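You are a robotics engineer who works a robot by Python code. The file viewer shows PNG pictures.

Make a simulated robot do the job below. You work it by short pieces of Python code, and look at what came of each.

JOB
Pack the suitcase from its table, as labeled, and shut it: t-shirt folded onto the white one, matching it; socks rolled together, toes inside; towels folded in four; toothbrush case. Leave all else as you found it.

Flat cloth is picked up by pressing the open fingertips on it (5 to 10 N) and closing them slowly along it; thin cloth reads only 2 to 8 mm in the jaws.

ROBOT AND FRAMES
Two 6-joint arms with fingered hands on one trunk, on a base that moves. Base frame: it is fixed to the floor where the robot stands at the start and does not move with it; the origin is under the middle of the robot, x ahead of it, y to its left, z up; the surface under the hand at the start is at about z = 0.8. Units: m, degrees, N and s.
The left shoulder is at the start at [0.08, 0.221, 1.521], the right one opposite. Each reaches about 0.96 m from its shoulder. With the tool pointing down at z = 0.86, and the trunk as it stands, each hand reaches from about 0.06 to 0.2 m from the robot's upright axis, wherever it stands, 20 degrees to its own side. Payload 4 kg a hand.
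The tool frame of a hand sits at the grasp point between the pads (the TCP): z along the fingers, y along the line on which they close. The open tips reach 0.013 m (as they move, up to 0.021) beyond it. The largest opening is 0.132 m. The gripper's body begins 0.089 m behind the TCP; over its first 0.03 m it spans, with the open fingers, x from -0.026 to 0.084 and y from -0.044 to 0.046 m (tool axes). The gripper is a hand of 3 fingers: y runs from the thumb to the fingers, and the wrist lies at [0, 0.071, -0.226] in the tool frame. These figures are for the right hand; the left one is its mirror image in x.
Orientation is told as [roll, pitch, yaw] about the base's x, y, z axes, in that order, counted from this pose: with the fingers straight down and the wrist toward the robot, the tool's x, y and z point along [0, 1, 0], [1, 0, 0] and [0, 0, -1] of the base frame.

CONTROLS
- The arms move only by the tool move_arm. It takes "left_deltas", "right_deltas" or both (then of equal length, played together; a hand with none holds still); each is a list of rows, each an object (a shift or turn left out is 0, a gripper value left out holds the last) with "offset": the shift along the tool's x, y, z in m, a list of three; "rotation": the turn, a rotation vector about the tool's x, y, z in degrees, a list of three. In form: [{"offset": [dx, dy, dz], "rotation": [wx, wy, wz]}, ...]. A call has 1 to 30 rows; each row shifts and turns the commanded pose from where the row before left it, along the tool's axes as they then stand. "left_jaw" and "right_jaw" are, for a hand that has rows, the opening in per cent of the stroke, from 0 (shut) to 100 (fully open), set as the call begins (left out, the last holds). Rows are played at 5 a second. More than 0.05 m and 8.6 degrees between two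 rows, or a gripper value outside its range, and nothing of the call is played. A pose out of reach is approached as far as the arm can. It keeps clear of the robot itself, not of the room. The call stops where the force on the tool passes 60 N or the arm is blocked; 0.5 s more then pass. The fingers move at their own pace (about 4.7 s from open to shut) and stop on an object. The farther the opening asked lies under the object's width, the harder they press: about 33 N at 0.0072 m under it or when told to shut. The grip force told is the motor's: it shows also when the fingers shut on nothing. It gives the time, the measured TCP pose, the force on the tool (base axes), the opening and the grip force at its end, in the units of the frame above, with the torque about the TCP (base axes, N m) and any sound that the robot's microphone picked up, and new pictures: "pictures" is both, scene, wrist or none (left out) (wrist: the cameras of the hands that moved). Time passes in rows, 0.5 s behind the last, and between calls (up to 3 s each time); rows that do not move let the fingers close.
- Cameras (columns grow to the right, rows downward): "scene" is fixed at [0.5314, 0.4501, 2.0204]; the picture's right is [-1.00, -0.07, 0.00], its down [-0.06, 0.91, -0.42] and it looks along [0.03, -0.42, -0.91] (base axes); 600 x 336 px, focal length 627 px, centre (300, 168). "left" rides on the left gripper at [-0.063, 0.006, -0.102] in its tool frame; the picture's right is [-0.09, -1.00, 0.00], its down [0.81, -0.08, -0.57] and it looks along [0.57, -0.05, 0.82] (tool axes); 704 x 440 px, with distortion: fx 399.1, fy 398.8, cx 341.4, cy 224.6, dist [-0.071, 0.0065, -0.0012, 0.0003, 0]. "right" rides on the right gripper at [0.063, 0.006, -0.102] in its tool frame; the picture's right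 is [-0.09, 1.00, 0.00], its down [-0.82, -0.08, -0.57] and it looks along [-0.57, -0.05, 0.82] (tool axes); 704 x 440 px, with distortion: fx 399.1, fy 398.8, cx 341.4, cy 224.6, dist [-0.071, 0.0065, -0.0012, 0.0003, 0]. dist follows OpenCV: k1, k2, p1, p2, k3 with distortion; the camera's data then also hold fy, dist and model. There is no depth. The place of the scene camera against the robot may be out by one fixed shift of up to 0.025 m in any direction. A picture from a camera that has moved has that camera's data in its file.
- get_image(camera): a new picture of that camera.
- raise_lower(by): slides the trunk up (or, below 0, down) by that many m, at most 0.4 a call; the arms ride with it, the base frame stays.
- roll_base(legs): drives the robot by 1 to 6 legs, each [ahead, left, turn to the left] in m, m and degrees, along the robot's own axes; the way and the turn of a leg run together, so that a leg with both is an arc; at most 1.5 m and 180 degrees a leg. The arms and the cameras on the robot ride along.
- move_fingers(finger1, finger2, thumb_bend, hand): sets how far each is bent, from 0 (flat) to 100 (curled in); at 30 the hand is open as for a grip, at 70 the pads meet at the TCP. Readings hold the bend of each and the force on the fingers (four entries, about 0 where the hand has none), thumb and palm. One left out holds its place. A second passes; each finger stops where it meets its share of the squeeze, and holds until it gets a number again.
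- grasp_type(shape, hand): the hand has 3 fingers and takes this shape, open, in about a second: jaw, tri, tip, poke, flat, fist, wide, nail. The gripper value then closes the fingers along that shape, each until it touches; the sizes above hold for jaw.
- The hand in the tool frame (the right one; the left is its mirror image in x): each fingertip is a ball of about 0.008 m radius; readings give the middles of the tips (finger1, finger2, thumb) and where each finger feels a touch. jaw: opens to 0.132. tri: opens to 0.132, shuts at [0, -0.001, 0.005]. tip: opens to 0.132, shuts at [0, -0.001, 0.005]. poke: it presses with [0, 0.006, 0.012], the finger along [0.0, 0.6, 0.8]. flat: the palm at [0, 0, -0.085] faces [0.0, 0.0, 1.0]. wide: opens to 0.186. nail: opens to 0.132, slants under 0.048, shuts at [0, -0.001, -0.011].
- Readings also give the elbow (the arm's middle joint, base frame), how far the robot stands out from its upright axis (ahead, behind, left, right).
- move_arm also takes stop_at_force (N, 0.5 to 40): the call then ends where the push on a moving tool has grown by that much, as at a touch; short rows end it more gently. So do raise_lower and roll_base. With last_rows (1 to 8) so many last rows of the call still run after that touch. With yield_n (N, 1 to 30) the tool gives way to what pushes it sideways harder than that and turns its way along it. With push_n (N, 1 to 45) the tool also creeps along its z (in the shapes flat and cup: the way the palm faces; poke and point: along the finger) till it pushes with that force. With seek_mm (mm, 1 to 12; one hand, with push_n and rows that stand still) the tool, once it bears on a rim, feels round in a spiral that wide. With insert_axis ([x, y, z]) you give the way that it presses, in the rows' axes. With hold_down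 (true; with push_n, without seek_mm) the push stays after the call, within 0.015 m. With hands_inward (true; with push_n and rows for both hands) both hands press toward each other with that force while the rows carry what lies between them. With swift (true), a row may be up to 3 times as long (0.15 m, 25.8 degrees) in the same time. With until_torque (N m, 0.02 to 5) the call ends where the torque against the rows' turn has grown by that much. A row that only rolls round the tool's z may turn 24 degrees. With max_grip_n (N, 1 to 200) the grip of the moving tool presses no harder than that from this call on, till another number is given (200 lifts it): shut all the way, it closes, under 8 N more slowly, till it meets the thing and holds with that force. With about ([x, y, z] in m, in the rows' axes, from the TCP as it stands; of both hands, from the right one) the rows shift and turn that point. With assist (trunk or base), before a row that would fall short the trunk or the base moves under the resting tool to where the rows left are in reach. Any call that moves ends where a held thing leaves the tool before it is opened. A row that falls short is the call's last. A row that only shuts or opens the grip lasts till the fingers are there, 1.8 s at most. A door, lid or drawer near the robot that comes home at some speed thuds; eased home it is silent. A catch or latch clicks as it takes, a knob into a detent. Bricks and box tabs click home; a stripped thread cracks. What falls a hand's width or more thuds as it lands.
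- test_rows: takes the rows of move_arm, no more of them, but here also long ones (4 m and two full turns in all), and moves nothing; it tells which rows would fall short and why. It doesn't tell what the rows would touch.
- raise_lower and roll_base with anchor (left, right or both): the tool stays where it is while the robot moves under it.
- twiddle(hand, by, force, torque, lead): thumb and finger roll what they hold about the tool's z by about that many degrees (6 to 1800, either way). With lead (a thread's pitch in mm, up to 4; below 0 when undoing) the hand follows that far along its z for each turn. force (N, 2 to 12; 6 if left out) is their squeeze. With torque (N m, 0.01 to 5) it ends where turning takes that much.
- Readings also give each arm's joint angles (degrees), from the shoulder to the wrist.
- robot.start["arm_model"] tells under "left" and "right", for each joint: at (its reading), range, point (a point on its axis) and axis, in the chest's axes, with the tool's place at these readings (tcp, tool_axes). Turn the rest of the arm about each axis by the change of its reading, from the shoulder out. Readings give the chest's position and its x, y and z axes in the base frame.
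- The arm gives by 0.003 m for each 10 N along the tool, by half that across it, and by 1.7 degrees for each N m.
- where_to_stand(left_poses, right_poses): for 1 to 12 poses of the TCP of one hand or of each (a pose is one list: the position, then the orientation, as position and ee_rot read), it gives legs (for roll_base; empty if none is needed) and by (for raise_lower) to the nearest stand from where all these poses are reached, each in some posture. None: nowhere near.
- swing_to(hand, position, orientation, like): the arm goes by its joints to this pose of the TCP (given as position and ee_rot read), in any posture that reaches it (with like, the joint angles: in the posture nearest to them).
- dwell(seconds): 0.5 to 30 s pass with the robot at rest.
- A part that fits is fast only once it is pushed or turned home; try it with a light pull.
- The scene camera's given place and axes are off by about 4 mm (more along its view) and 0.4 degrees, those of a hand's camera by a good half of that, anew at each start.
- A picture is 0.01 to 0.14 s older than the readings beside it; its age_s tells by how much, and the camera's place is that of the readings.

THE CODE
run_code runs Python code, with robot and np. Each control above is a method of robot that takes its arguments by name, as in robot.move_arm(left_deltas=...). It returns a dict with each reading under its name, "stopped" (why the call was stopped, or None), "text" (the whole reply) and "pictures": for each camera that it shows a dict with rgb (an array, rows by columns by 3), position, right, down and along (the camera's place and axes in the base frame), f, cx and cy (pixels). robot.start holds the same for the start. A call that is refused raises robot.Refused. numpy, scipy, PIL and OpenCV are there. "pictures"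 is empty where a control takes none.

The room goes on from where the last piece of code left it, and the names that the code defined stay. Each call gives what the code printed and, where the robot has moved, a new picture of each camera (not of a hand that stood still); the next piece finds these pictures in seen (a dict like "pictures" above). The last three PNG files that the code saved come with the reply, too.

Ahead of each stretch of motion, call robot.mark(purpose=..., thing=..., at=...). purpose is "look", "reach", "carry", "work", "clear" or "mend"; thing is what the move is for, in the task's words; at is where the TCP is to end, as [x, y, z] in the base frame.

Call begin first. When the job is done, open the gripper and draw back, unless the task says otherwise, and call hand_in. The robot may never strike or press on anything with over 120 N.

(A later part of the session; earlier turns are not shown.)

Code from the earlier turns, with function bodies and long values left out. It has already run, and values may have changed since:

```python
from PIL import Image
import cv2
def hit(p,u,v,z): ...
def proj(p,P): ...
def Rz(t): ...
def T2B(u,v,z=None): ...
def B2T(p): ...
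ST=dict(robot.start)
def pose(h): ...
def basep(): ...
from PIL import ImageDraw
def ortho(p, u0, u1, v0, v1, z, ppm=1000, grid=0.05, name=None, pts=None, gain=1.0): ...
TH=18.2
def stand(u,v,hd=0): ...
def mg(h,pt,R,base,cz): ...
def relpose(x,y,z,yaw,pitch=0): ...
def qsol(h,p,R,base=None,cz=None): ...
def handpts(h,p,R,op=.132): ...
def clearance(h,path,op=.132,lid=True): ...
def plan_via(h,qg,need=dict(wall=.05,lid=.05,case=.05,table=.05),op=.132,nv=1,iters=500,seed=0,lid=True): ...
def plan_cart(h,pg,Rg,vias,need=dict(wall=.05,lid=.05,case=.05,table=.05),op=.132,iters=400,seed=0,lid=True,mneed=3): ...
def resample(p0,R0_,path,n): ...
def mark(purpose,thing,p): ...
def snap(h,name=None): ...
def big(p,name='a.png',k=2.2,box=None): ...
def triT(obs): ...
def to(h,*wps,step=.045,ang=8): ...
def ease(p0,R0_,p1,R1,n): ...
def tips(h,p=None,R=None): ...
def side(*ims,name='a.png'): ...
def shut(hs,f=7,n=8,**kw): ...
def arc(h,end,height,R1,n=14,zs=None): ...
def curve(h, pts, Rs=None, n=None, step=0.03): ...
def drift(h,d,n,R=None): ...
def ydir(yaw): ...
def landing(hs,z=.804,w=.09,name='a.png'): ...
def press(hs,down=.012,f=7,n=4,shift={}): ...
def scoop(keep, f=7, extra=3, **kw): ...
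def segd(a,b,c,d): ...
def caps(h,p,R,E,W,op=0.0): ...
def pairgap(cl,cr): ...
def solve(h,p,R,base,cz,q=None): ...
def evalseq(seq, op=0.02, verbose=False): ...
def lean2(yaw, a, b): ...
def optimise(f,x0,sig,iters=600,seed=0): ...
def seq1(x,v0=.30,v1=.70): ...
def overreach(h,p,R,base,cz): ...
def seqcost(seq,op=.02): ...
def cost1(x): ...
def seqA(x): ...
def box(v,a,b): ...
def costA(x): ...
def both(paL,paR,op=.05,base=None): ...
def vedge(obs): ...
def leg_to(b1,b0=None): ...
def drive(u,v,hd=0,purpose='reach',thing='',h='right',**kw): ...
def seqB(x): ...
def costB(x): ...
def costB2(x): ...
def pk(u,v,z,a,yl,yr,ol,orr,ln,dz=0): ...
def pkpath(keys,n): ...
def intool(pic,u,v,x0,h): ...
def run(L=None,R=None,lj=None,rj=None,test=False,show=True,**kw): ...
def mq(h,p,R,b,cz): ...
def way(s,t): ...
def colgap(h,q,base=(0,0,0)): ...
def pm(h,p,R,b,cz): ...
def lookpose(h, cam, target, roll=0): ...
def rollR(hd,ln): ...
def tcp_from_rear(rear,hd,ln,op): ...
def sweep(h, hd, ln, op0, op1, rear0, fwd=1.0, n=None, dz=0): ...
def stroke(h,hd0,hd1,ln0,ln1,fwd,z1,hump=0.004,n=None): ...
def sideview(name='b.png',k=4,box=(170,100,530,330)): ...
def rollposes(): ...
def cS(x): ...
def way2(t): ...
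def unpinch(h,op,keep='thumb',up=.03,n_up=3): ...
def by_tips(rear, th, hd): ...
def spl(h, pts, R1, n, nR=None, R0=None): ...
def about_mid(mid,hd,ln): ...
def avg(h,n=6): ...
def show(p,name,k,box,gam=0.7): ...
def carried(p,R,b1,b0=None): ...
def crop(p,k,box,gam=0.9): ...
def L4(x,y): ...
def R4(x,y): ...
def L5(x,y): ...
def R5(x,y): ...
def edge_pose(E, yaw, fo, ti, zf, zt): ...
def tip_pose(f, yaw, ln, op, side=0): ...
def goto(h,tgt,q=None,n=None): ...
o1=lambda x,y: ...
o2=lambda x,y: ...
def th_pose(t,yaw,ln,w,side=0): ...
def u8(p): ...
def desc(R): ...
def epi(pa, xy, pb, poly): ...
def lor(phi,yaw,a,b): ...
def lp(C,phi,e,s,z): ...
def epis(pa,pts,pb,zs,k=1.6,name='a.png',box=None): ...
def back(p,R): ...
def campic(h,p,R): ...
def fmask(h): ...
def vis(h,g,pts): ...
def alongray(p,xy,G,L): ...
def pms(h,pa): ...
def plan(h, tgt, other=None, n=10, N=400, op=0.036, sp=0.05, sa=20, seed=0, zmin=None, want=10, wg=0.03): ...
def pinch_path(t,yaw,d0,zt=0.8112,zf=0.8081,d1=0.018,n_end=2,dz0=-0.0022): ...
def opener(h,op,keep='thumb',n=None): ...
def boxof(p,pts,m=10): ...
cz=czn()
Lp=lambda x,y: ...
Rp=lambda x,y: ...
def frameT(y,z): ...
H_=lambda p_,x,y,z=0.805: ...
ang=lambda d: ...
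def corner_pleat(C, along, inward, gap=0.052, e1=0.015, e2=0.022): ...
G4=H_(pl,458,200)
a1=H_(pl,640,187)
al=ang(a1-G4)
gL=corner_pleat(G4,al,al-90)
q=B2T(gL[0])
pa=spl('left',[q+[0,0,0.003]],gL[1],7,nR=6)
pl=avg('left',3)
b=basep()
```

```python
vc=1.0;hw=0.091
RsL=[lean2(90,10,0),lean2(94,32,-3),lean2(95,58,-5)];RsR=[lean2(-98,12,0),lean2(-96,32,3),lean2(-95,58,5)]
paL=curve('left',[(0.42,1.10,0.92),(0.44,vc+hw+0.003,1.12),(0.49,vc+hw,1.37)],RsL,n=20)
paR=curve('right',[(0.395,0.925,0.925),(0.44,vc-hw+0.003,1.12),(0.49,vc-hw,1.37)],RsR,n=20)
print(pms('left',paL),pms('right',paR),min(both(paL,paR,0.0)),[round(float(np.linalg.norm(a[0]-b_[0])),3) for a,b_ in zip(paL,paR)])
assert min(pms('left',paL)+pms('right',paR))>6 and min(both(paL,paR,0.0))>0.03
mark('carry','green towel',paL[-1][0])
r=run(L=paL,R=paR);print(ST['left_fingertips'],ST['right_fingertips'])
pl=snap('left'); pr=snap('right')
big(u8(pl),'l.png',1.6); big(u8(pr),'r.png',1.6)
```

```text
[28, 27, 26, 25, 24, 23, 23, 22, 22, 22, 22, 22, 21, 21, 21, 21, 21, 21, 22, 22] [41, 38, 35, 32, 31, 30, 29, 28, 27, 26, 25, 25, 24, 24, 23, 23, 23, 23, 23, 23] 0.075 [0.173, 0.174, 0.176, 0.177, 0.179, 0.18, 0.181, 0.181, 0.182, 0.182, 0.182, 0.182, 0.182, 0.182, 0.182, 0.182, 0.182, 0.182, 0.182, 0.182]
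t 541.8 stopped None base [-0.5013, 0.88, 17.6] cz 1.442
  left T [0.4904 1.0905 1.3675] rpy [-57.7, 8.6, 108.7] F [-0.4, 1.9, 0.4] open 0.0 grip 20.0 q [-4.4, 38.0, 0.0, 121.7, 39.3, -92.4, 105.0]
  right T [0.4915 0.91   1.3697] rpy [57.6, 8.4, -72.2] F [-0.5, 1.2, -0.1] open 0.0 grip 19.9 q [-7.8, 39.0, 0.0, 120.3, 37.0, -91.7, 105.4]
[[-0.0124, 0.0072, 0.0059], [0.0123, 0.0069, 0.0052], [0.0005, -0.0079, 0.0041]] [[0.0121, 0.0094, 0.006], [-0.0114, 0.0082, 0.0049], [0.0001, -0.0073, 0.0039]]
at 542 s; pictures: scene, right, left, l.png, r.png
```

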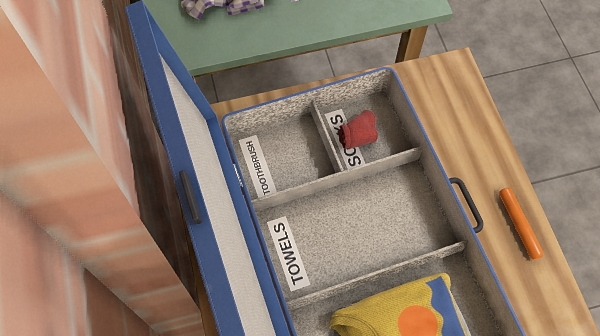

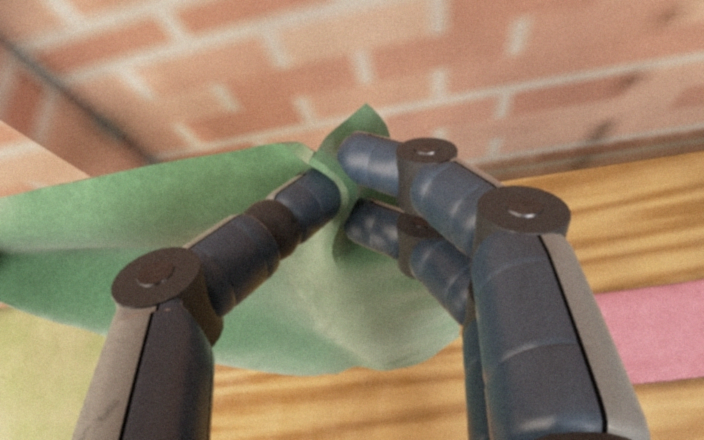

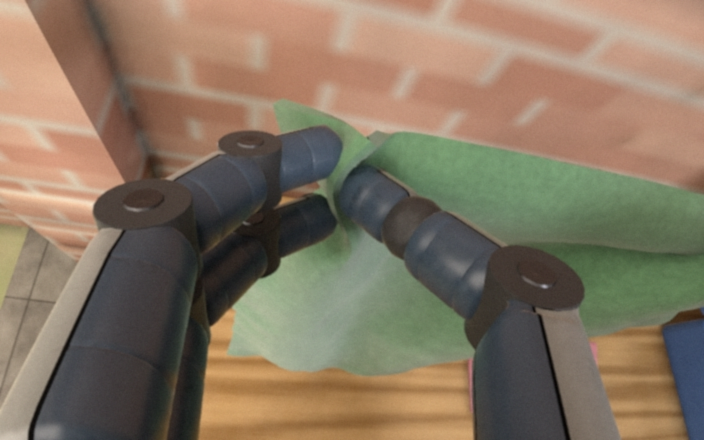

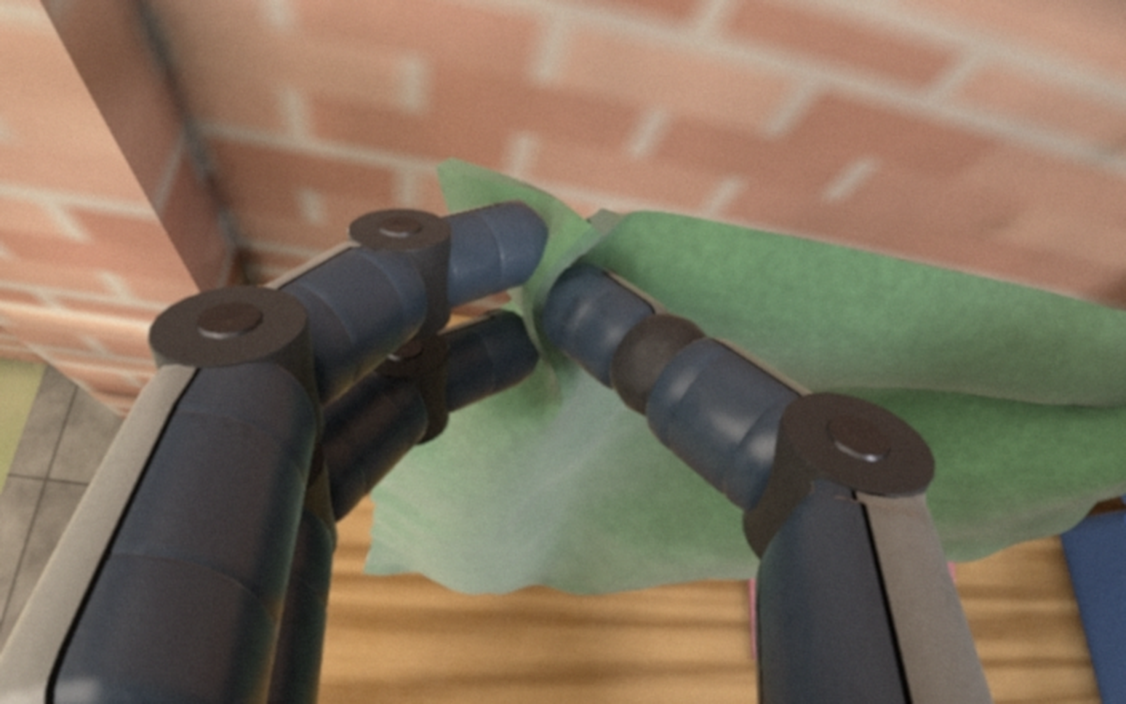

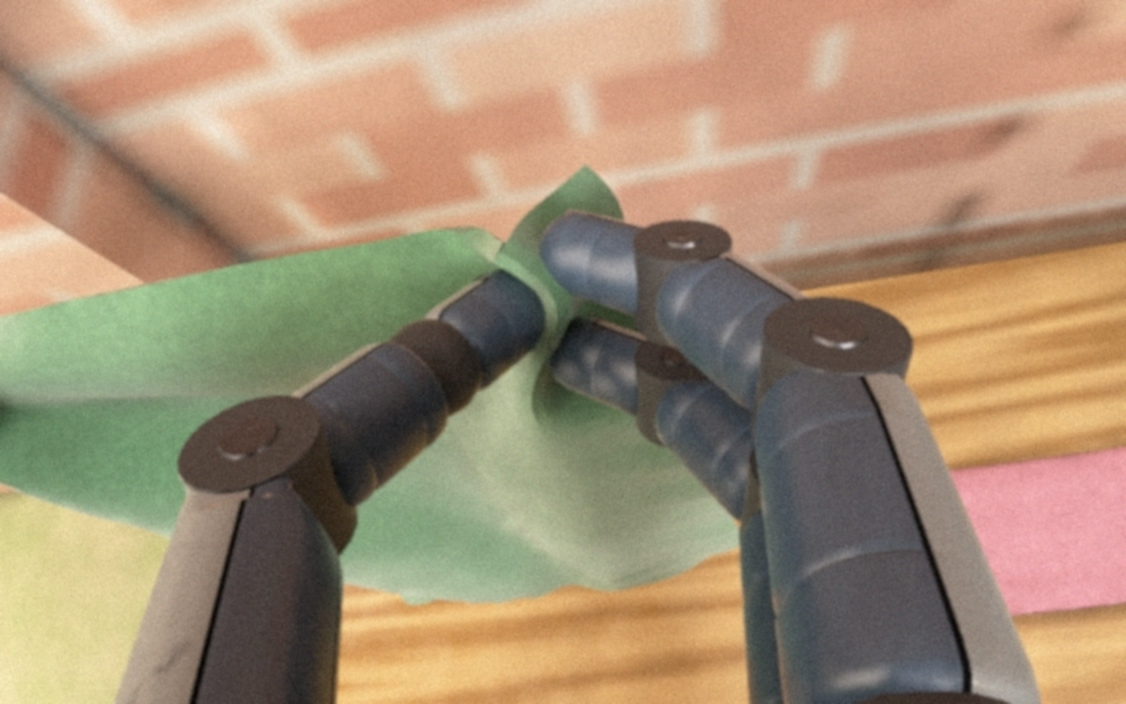

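```python
pl=snap('left'); pr=snap('right')
side(crop(pl,3,(190,290,480,400)),name='a.png');side(crop(pr,3,(190,300,480,400)),name='b.png')
print(triT([(pl,367/1.6,572/1.6),(pr,410/1.6,603/1.6)]))
for z in(0.81,0.85,0.9): print(z,B2T(hit(pl,367/1.6,572/1.6,z)).round(3),B2T(hit(pr,410/1.6,603/1.6,z)).round(3),B2T(hit(pr,738/1.6,548/1.6,z)).round(3))
```

```text
(array([0.4643, 1.1322, 0.935 ]), [0.0032, 0.0032])
0.81 [0.474 1.137 0.81 ] [0.466 1.188 0.81 ] [0.495 0.845 0.81 ]
0.85 [0.472 1.136 0.85 ] [0.464 1.17  0.85 ] [0.492 0.848 0.85 ]
0.9 [0.469 1.134 0.9  ] [0.462 1.148 0.9  ] [0.488 0.851 0.9  ]
at 545 s; pictures: a.png, b.png
```

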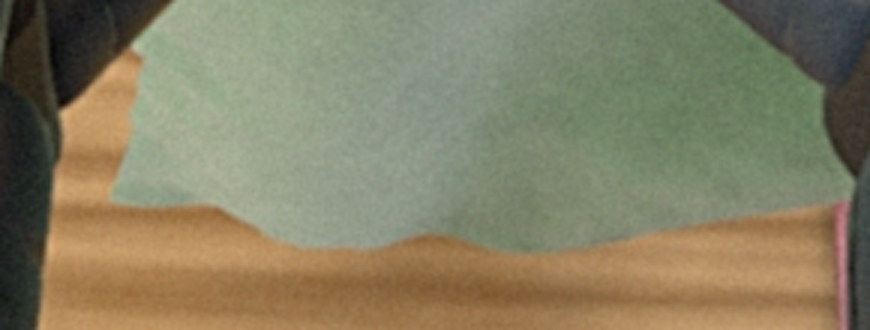

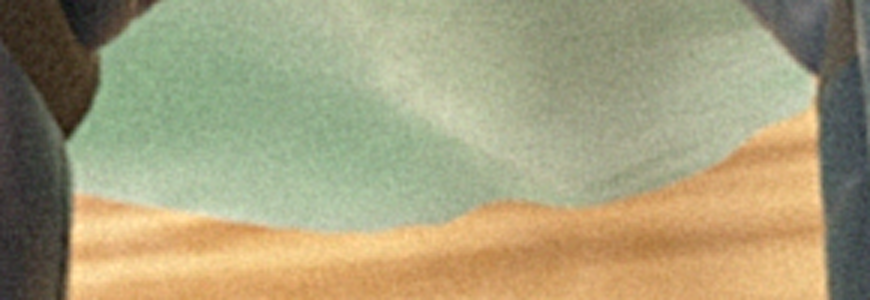

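```python
ims=[]
for i in range(3):
    pl=snap('left'); pr=snap('right')
    ims.append(np.hstack([np.array(crop(pl,2.6,(200,310,480,390),gam=1.1)),np.array(crop(pr,2.6,(200,320,480,400),gam=1.1))]))
Image.fromarray(np.vstack(ims)).save('a.png')
for z in np.arange(0.8,1.0,0.04): print(round(z,2),(proj(pr,T2B(0.47,1.14,z))[0]-[200,320])*2.6+[728,0],(proj(pl,T2B(0.48,0.85,z))[0]-[200,310])*2.6)
```

```text
0.8 [949.1298 137.92  ] [526.4271 149.4539]
0.84 [926.4065 136.245 ] [549.9339 146.8056]
0.88 [900.968  134.3358] [576.2264 143.8074]
0.92 [872.3046 132.1412] [605.8224 140.387 ]
0.96 [839.7732 129.5947] [639.3732 136.4511]
at 545 s; pictures: a.png
```

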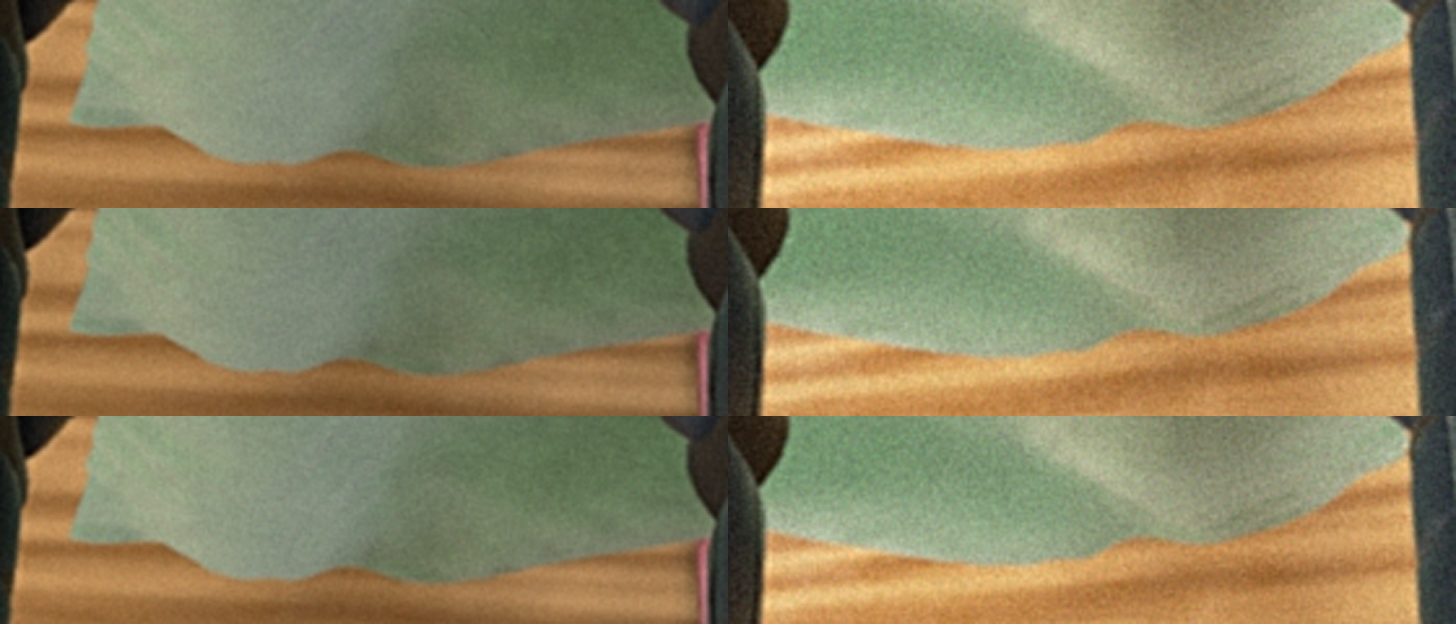

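```python
Lq=lambda x,y:(200+x/2.6,310+y/2.6);Rq=lambda x,y:(200+(x-728)/2.6,320+y/2.6)
for a,b_ in[((260,165),(1015,148)),((350,152),(1140,123)),((440,168),(1200,127)),((260,165),(1085,140))]:
    print(triT([(pl,*Lq(*a)),(pr,*Rq(*b_))]))
# silhouettes as (v,u) curves for trial heights
import matplotlib; matplotlib.use('Agg'); import matplotlib.pyplot as plt
def sil(p_,x0,x1):
    a=p_['rgb'].astype(float);g=a[...,1]-a[...,0];out=[]
    for x in range(x0,x1):
        ys=np.where(g[330:400,x]>-8)[0]
        if len(ys): out.append((x,330+ys.max()+.5))
    return out
sl=sil(pl,232,468);sr=sil(pr,218,460)
fig,ax=plt.subplots(4,1,figsize=(11,9))
for A,z in zip(ax,(0.82,0.86,0.90,0.94)):
    for s,p_,c in((sl,pl,'b'),(sr,pr,'r')):
        X=np.array([B2T(hit(p_,x,y,z)) for x,y in s]);A.plot(X[:,1],X[:,0],c)
    A.set_title(str(z));A.set_xlim(1.25,0.75)
plt.tight_layout();plt.savefig('a.png',dpi=90)
```

```text
(array([0.4549, 1.0454, 0.9636]), [0.0008, 0.0008])
(array([0.4656, 0.9922, 0.9132]), [0.0001, 0.0001])
(array([0.4593, 0.9555, 0.9553]), [0.0005, 0.0005])
(array([0.459 , 1.033 , 0.8678]), [0.0018, 0.0018])
Traceback (most recent call last):
  File "code234", line 6, in <module>
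    import matplotlib; matplotlib.use('Agg'); import matplotlib.pyplot as plt
    ^^^^^^^^^^^^^^^^^
ModuleNotFoundError: No module named 'matplotlib'
at 545 s; pictures: none, as the robot has not moved
```

```python
def sil(p_,x0,x1):
    a=p_['rgb'].astype(float);g=cv2.GaussianBlur(a[...,1]-a[...,0],(0,0),1);out=[]
    for x in range(x0,x1):
        ys=np.where(g[330:400,x]>-18)[0]
        if len(ys): out.append((x,330+ys.max()+.5))
    return out
sl=sil(pl,232,468);sr=sil(pr,218,460)
I=Image.new('RGB',(1200,1000),'white');d=ImageDraw.Draw(I)
for k,z in enumerate((0.82,0.86,0.90,0.94,0.98)):
    d.text((5,k*200+5),str(z),fill='black')
    for v in np.arange(0.8,1.21,0.05): d.line([((1.25-v)*2400,k*200),((1.25-v)*2400,k*200+190)],fill=(220,220,220));d.text(((1.25-v)*2400,k*200+15),'%.2f'%v,fill='black')
    for s,p_,c in((sl,pl,'blue'),(sr,pr,'red')):
        X=np.array([B2T(hit(p_,x,y,z)) for x,y in s]);d.line([((1.25-q[1])*2400,k*200+(0.51-q[0])*2400) for q in X],fill=c,width=2)
I.save('a.png')
```

```text
at 545 s; pictures: a.png
```

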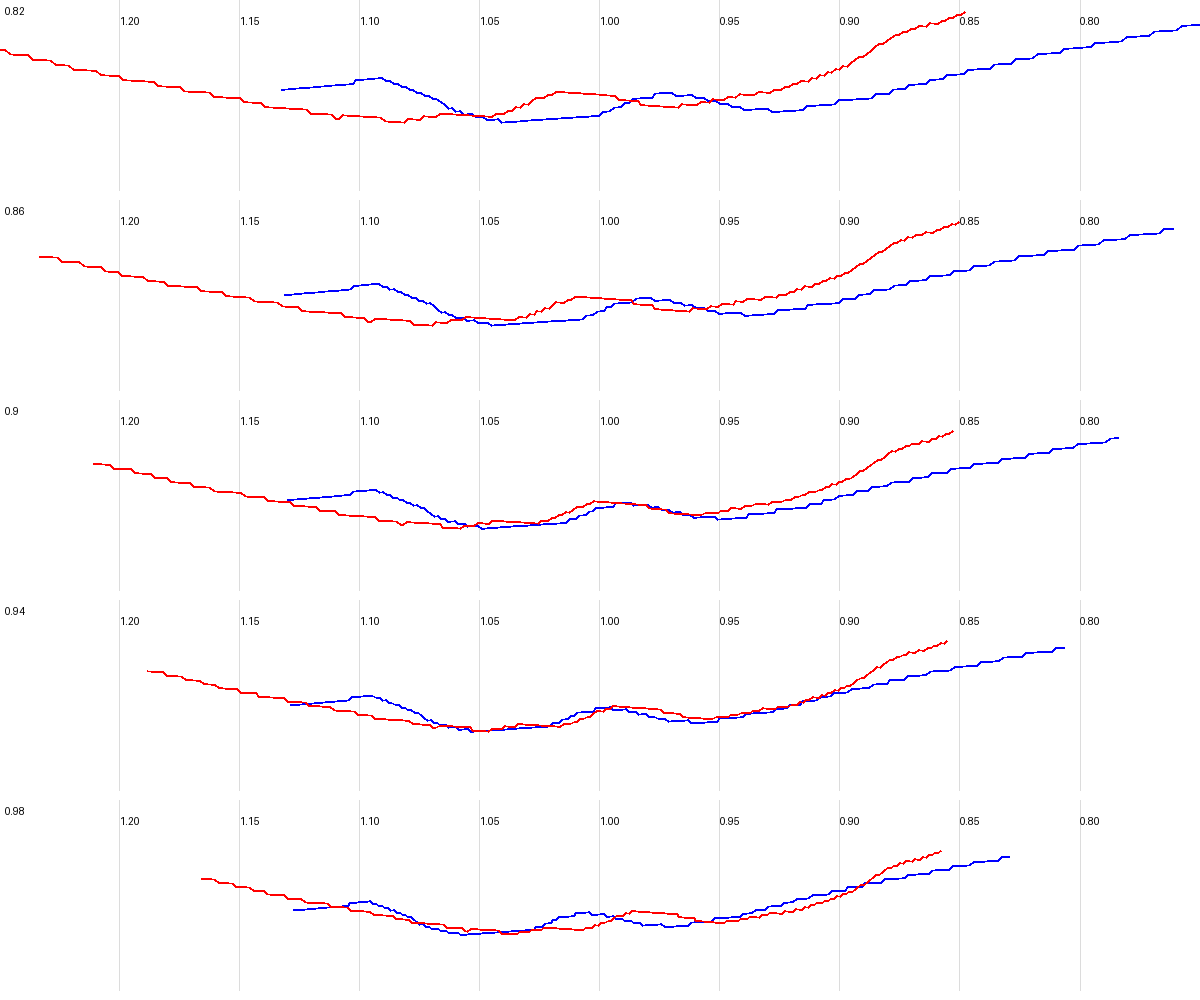

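```python
prof=[(0.505,1.285,52),(0.45,1.228,42),(0.34,1.135,28),(0.235,1.035,15),(0.27,0.985,22),(0.335,0.94,36)]
paL=curve('left',[(u,vc+hw,z) for u,z,a in prof],[lean2(95,a,-5) for u,z,a in prof],n=26)
paR=curve('right',[(u,vc-hw,z) for u,z,a in prof],[lean2(-95,a,5) for u,z,a in prof],n=26)
print(pms('left',paL),pms('right',paR),min(both(paL,paR,0.0)))
assert min(pms('left',paL)+pms('right',paR))>6 and min(both(paL,paR,0.0))>0.03
mark('work','green towel',paL[-1][0])
r=run(L=paL,R=paR);print(ST['left_fingertips'],ST['right_fingertips'])
pl=avg('left',3); pr=avg('right',3)
big(u8(pl),'l.png',1.6); big(u8(pr),'r.png',1.6)
side(ortho(u8(pl),0.12,0.55,0.80,1.22,0.805,ppm=1700),ortho(u8(pr),0.12,0.55,0.80,1.22,0.805,ppm=1700),name='a.png')
```

```text
[24, 26, 26, 27, 25, 23, 21, 19, 18, 17, 16, 15, 15, 14, 14, 12, 11, 11, 11, 13, 15, 19, 22, 25, 25, 26] [25, 27, 27, 28, 26, 24, 22, 21, 19, 18, 17, 16, 16, 15, 15, 13, 12, 12, 12, 14, 16, 20, 23, 27, 27, 28] 0.089
t 551.0 stopped None base [-0.5013, 0.88, 17.6] cz 1.442
  left T [0.3345 1.0934 0.9404] rpy [-35.5, 7.4, 110.7] F [0.0, -0.3, 0.5] open 0.0 grip 19.8 q [-5.0, -9.1, 0.0, 113.5, 44.9, -67.0, 82.9]
  right T [0.3353 0.9076 0.9402] rpy [35.7, 7.6, -74.2] F [-0.9, 3.5, 0.4] open 0.0 grip 19.6 q [-9.1, -8.2, 0.0, 112.5, 43.3, -64.6, 85.1]
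[[-0.0117, 0.0068, 0.005], [0.0123, 0.0069, 0.0052], [0.0, -0.0083, 0.0039]] [[0.0121, 0.0094, 0.006], [-0.0114, 0.0082, 0.0049], [0.0001, -0.0073, 0.0039]]
at 551 s; pictures: scene, right, left, l.png, r.png, a.png
```

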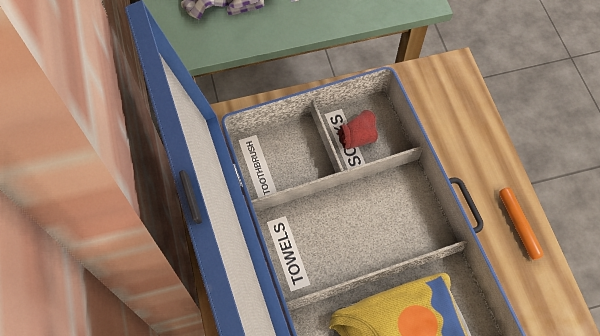

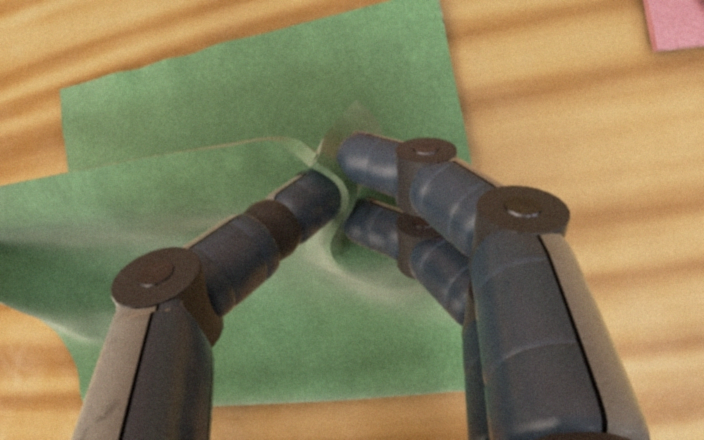

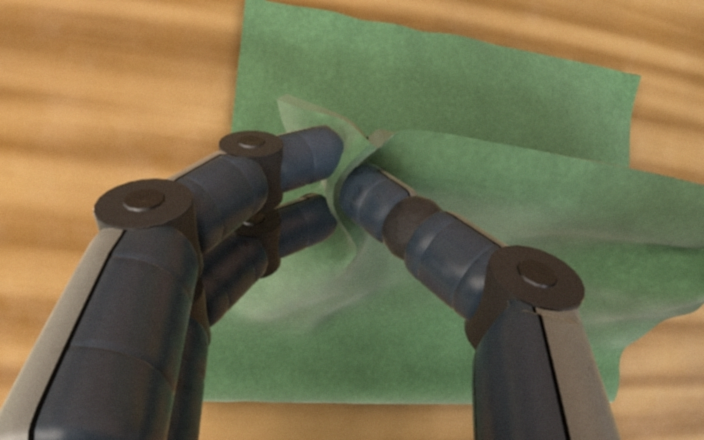

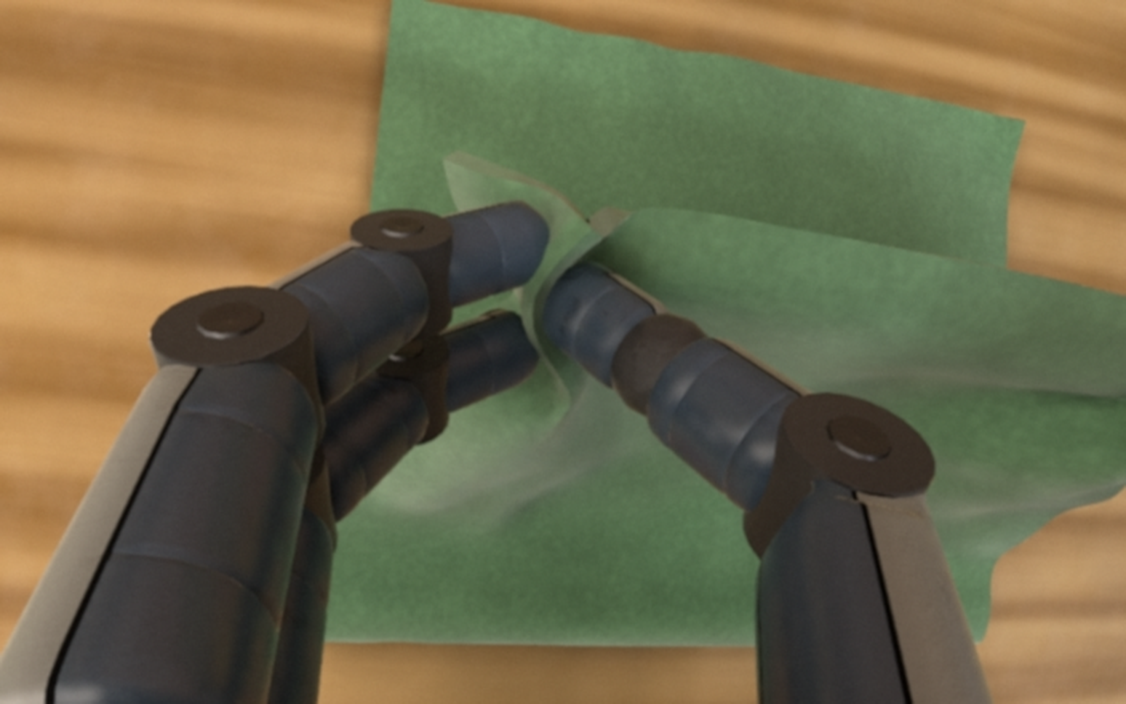

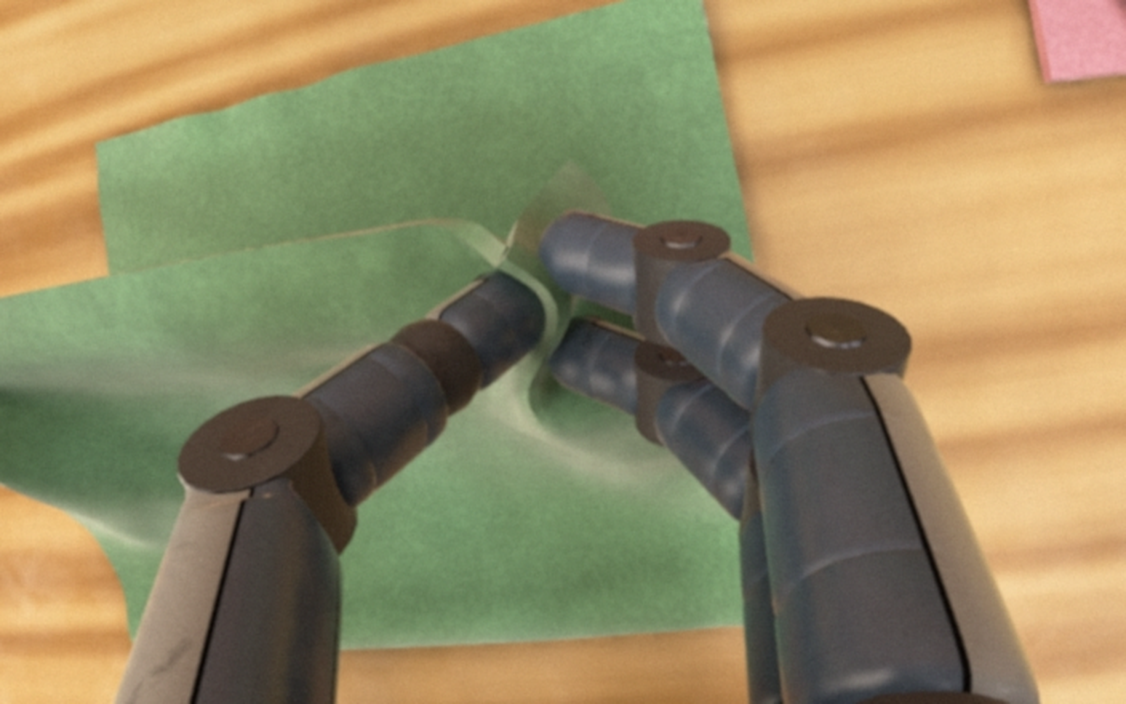

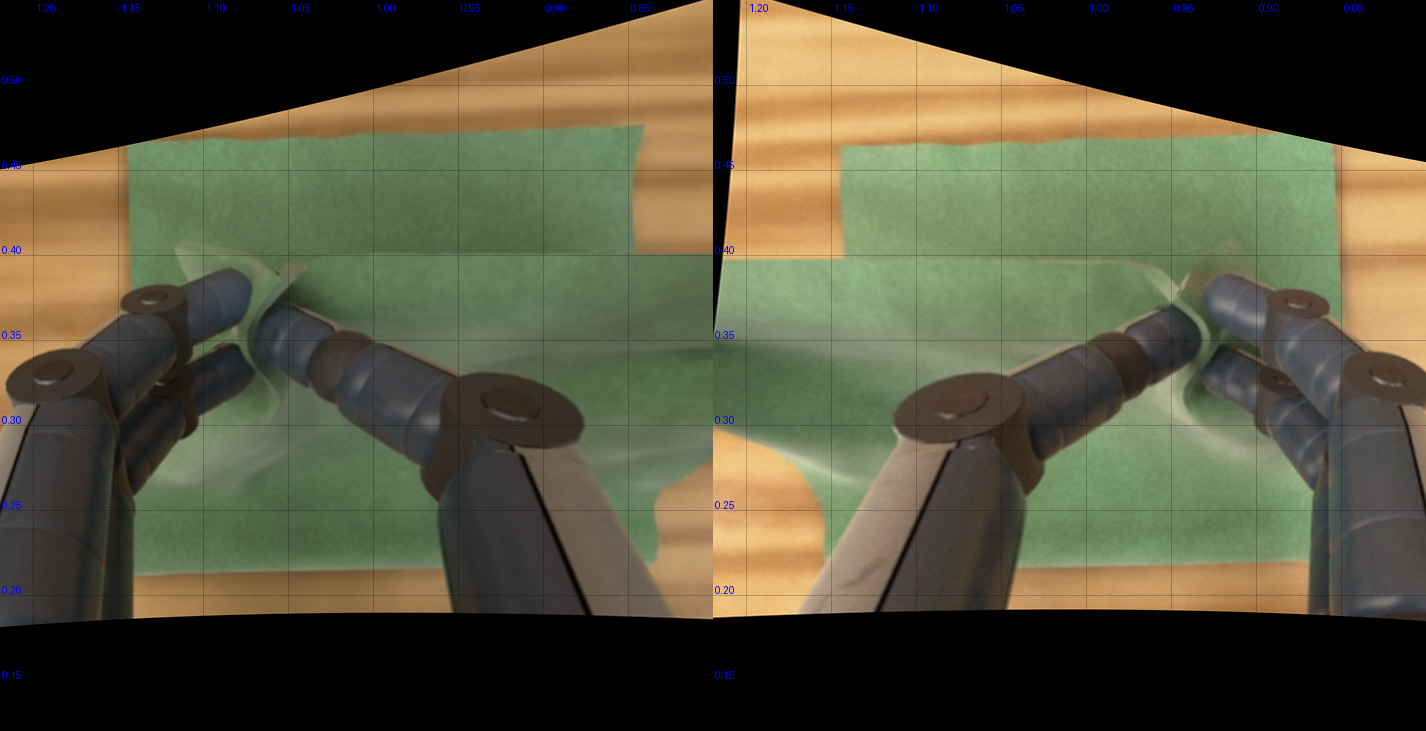

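```python
prof=[(0.39,0.888,24),(0.428,0.848,12),(0.438,0.832,7)]
paL=curve('left',[(u,1.088,z) for u,z,a in prof],[lean2(92,a,-2) for u,z,a in prof],n=9)
paR=curve('right',[(u+0.008*(i+1)/3,0.908,z) for i,(u,z,a) in enumerate(prof)],[lean2(-88,a,2) for u,z,a in prof],n=9)
print(pms('left',paL),pms('right',paR),min(both(paL,paR,0.0)))
assert min(pms('left',paL)+pms('right',paR))>6 and min(both(paL,paR,0.0))>0.03
mark('work','green towel',paL[-1][0])
r=run(L=paL,R=paR);print(tips('left'),tips('right'))
pl=avg('left',3); pr=avg('right',3)
big(u8(pl),'l.png',1.6); big(u8(pr),'r.png',1.6)
side(ortho(u8(pl),0.34,0.52,0.98,1.20,0.806,ppm=3000,grid=0.02),ortho(u8(pr),0.34,0.52,0.80,1.02,0.806,ppm=3000,grid=0.02),name='a.png')
```

```text
[31, 34, 37, 41, 40, 39, 38, 38, 34] [32, 35, 39, 40, 39, 38, 37, 37, 25] 0.083
t 553.8 stopped None base [-0.5013, 0.88, 17.6] cz 1.442
  left T [0.4379 1.0875 0.833 ] rpy [-7.2, 2.2, 110.2] F [1.1, 0.1, 0.2] open 0.0 grip 20.2 q [-4.5, 23.8, 0.0, 62.7, 42.2, -77.1, 88.1]
  right T [0.4465 0.9085 0.8319] rpy [7.3, 1.6, -69.8] F [0.2, 0.5, 0.9] open 0.0 grip 19.9 q [-6.9, 27.6, 0.0, 56.8, 42.2, -77.1, 84.7]
[[0.4499 1.0946 0.8292]
 [0.4261 1.0938 0.826 ]
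 [0.4388 1.0791 0.83  ]] [[0.4593 0.9005 0.8277]
 [0.4361 0.9001 0.8254]
 [0.4468 0.9159 0.8282]]
at 554 s; pictures: scene, right, left, l.png, r.png, a.png
```

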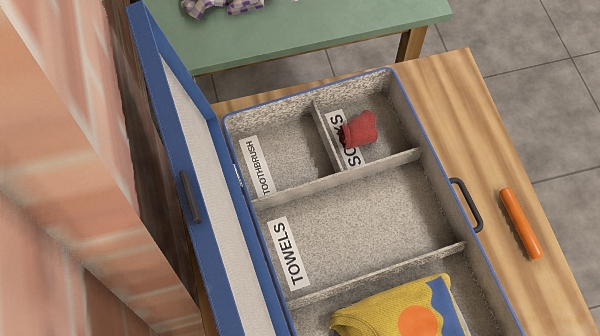

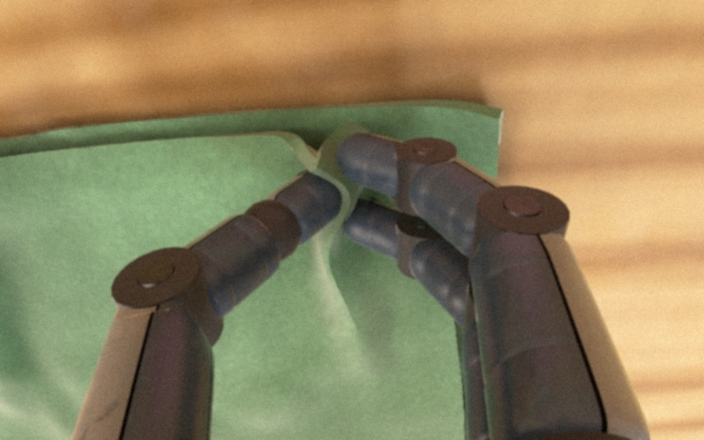

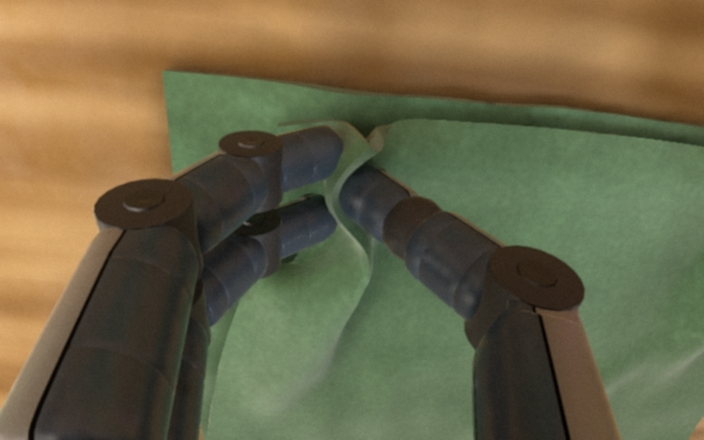

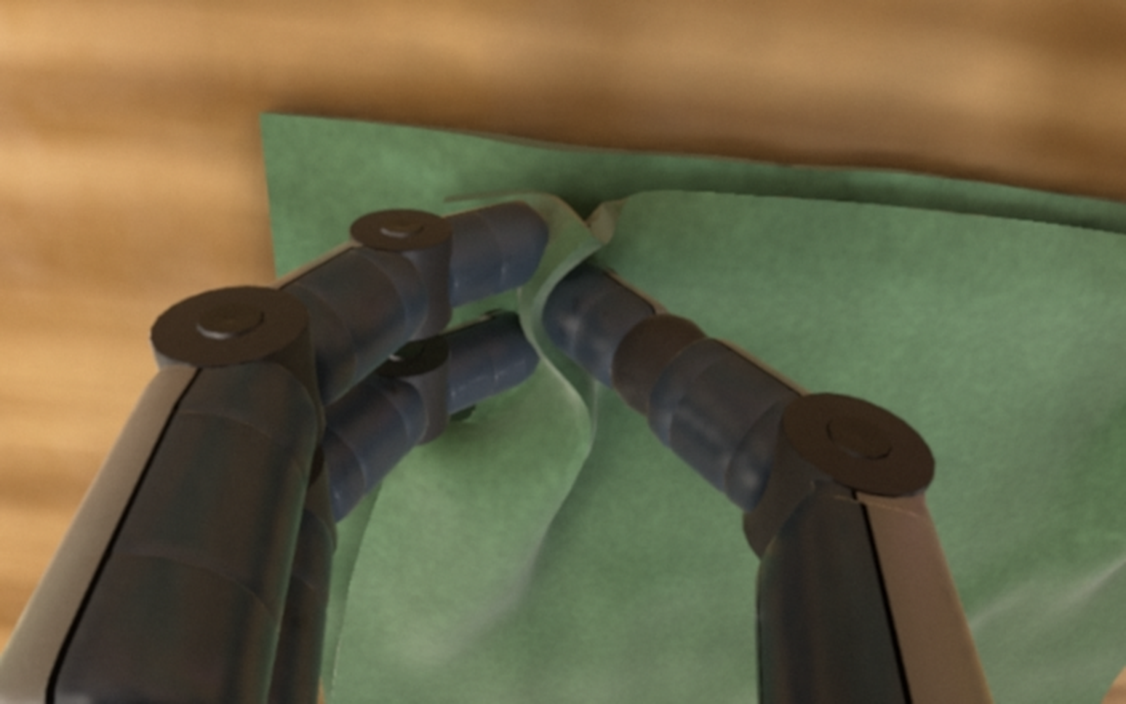

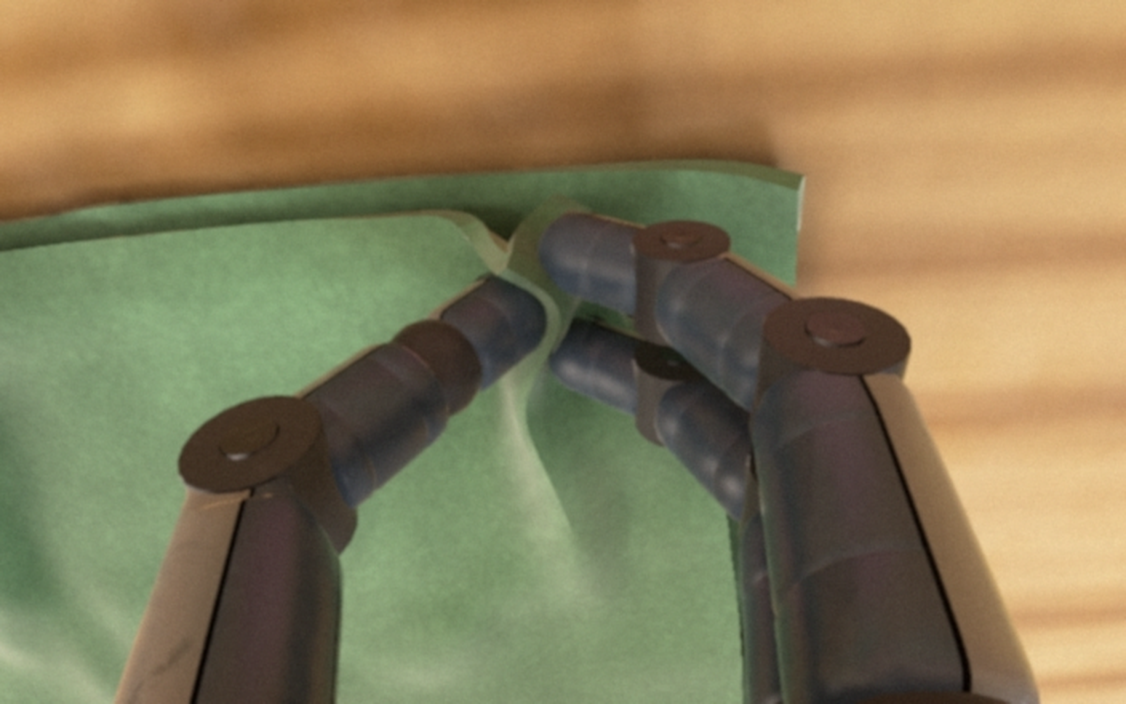

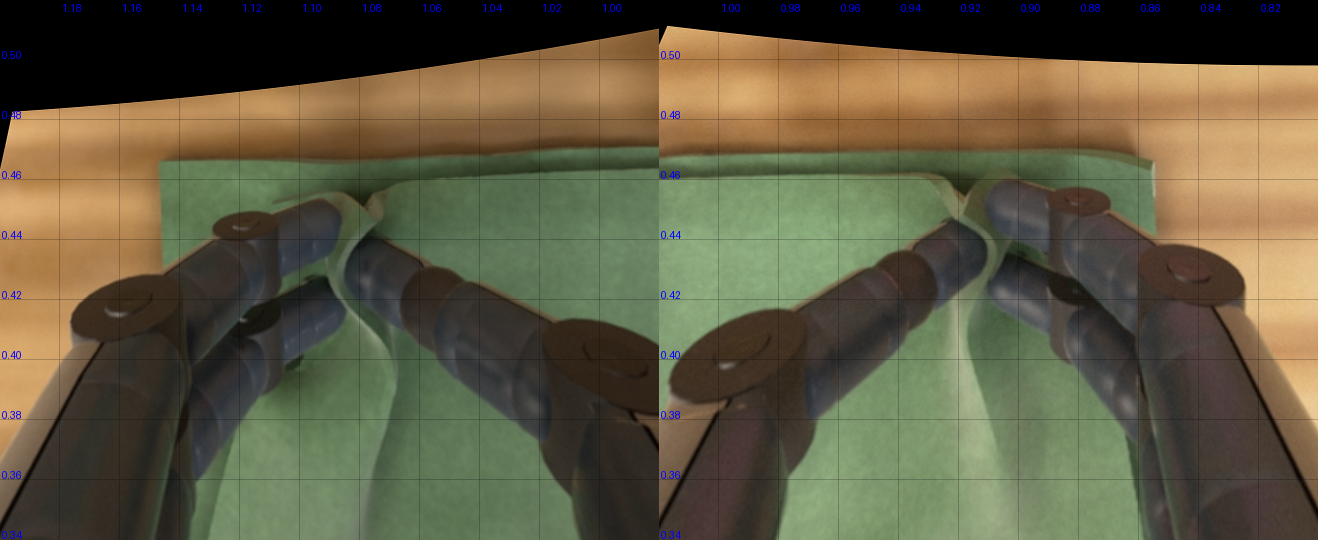

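```python
paL=spl('left',[(0.441,1.082,0.8203)],lean2(92,2,0),4);paR=spl('right',[(0.448,0.915,0.8203)],lean2(-88,2,0),4)
print(pms('left',paL),pms('right',paR))
mark('work','green towel',paL[-1][0])
r=run(L=paL,R=paR);print(tips('left'),tips('right'))
paL=opener('left',0.040);paR=opener('right',0.040)
for pa,s in((paL,1),(paR,-1)):
    p,R=pa[-1];d=Rz(TH)@np.array([0,s,0.]);pa+=[(p+d*0.005,R)]+[(p+d*0.007+np.array([0,0,z]),R) for z in(0.008,0.025,0.05,0.085)]
mark('clear','green towel',paL[-1][0])
r=run(L=paL,R=paR,lj=30,rj=30)
pl=avg('left',3); pr=avg('right',3)
big(u8(pl),'l.png',1.6); big(u8(pr),'r.png',1.6)
side(ortho(u8(pl),0.16,0.52,0.80,1.20,0.808,ppm=1800),ortho(u8(pr),0.16,0.52,0.80,1.20,0.808,ppm=1800),name='a.png')
```

```text
[31, 27, 24, 20] [22, 18, 15, 11]
t 555.0 stopped None base [-0.5013, 0.88, 17.5] cz 1.4421
  left T [0.4408 1.0825 0.8209] rpy [-1.7, 0.2, 109.9] F [-0.5, 1.9, 3.2] open 0.0 grip 19.7 q [-5.6, 29.7, 0.0, 51.9, 40.7, -77.2, 89.3]
  right T [0.4483 0.915  0.822 ] rpy [1.8, 0.2, -69.8] F [0.0, -1.8, 5.5] open 0.0 grip 20.2 q [-7.9, 33.8, 0.0, 45.2, 41.1, -76.6, 85.7]
[[0.4525 1.0896 0.8162]
 [0.4285 1.089  0.8153]
 [0.4414 1.0742 0.8175]] [[0.4607 0.9069 0.8168]
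 [0.4374 0.9065 0.8167]
 [0.4483 0.9224 0.8181]]
t 558.5 stopped None base [-0.5013, 0.88, 17.6] cz 1.442
  left T [0.4404 1.1095 0.9045] rpy [-1.7, 0.2, 110.0] F [-0.4, -0.1, -0.4] open 0.04 grip 0.1 q [-2.8, 27.0, 0.0, 70.4, 39.8, -91.1, 97.4]
  right T [0.4488 0.8888 0.9044] rpy [1.8, 0.2, -69.8] F [-0.1, 0.6, -0.1] open 0.0397 grip 0.1 q [-5.2, 30.2, 0.0, 65.3, 40.1, -90.9, 94.4]
at 558 s; pictures: scene, right, left, l.png, r.png, a.png
```

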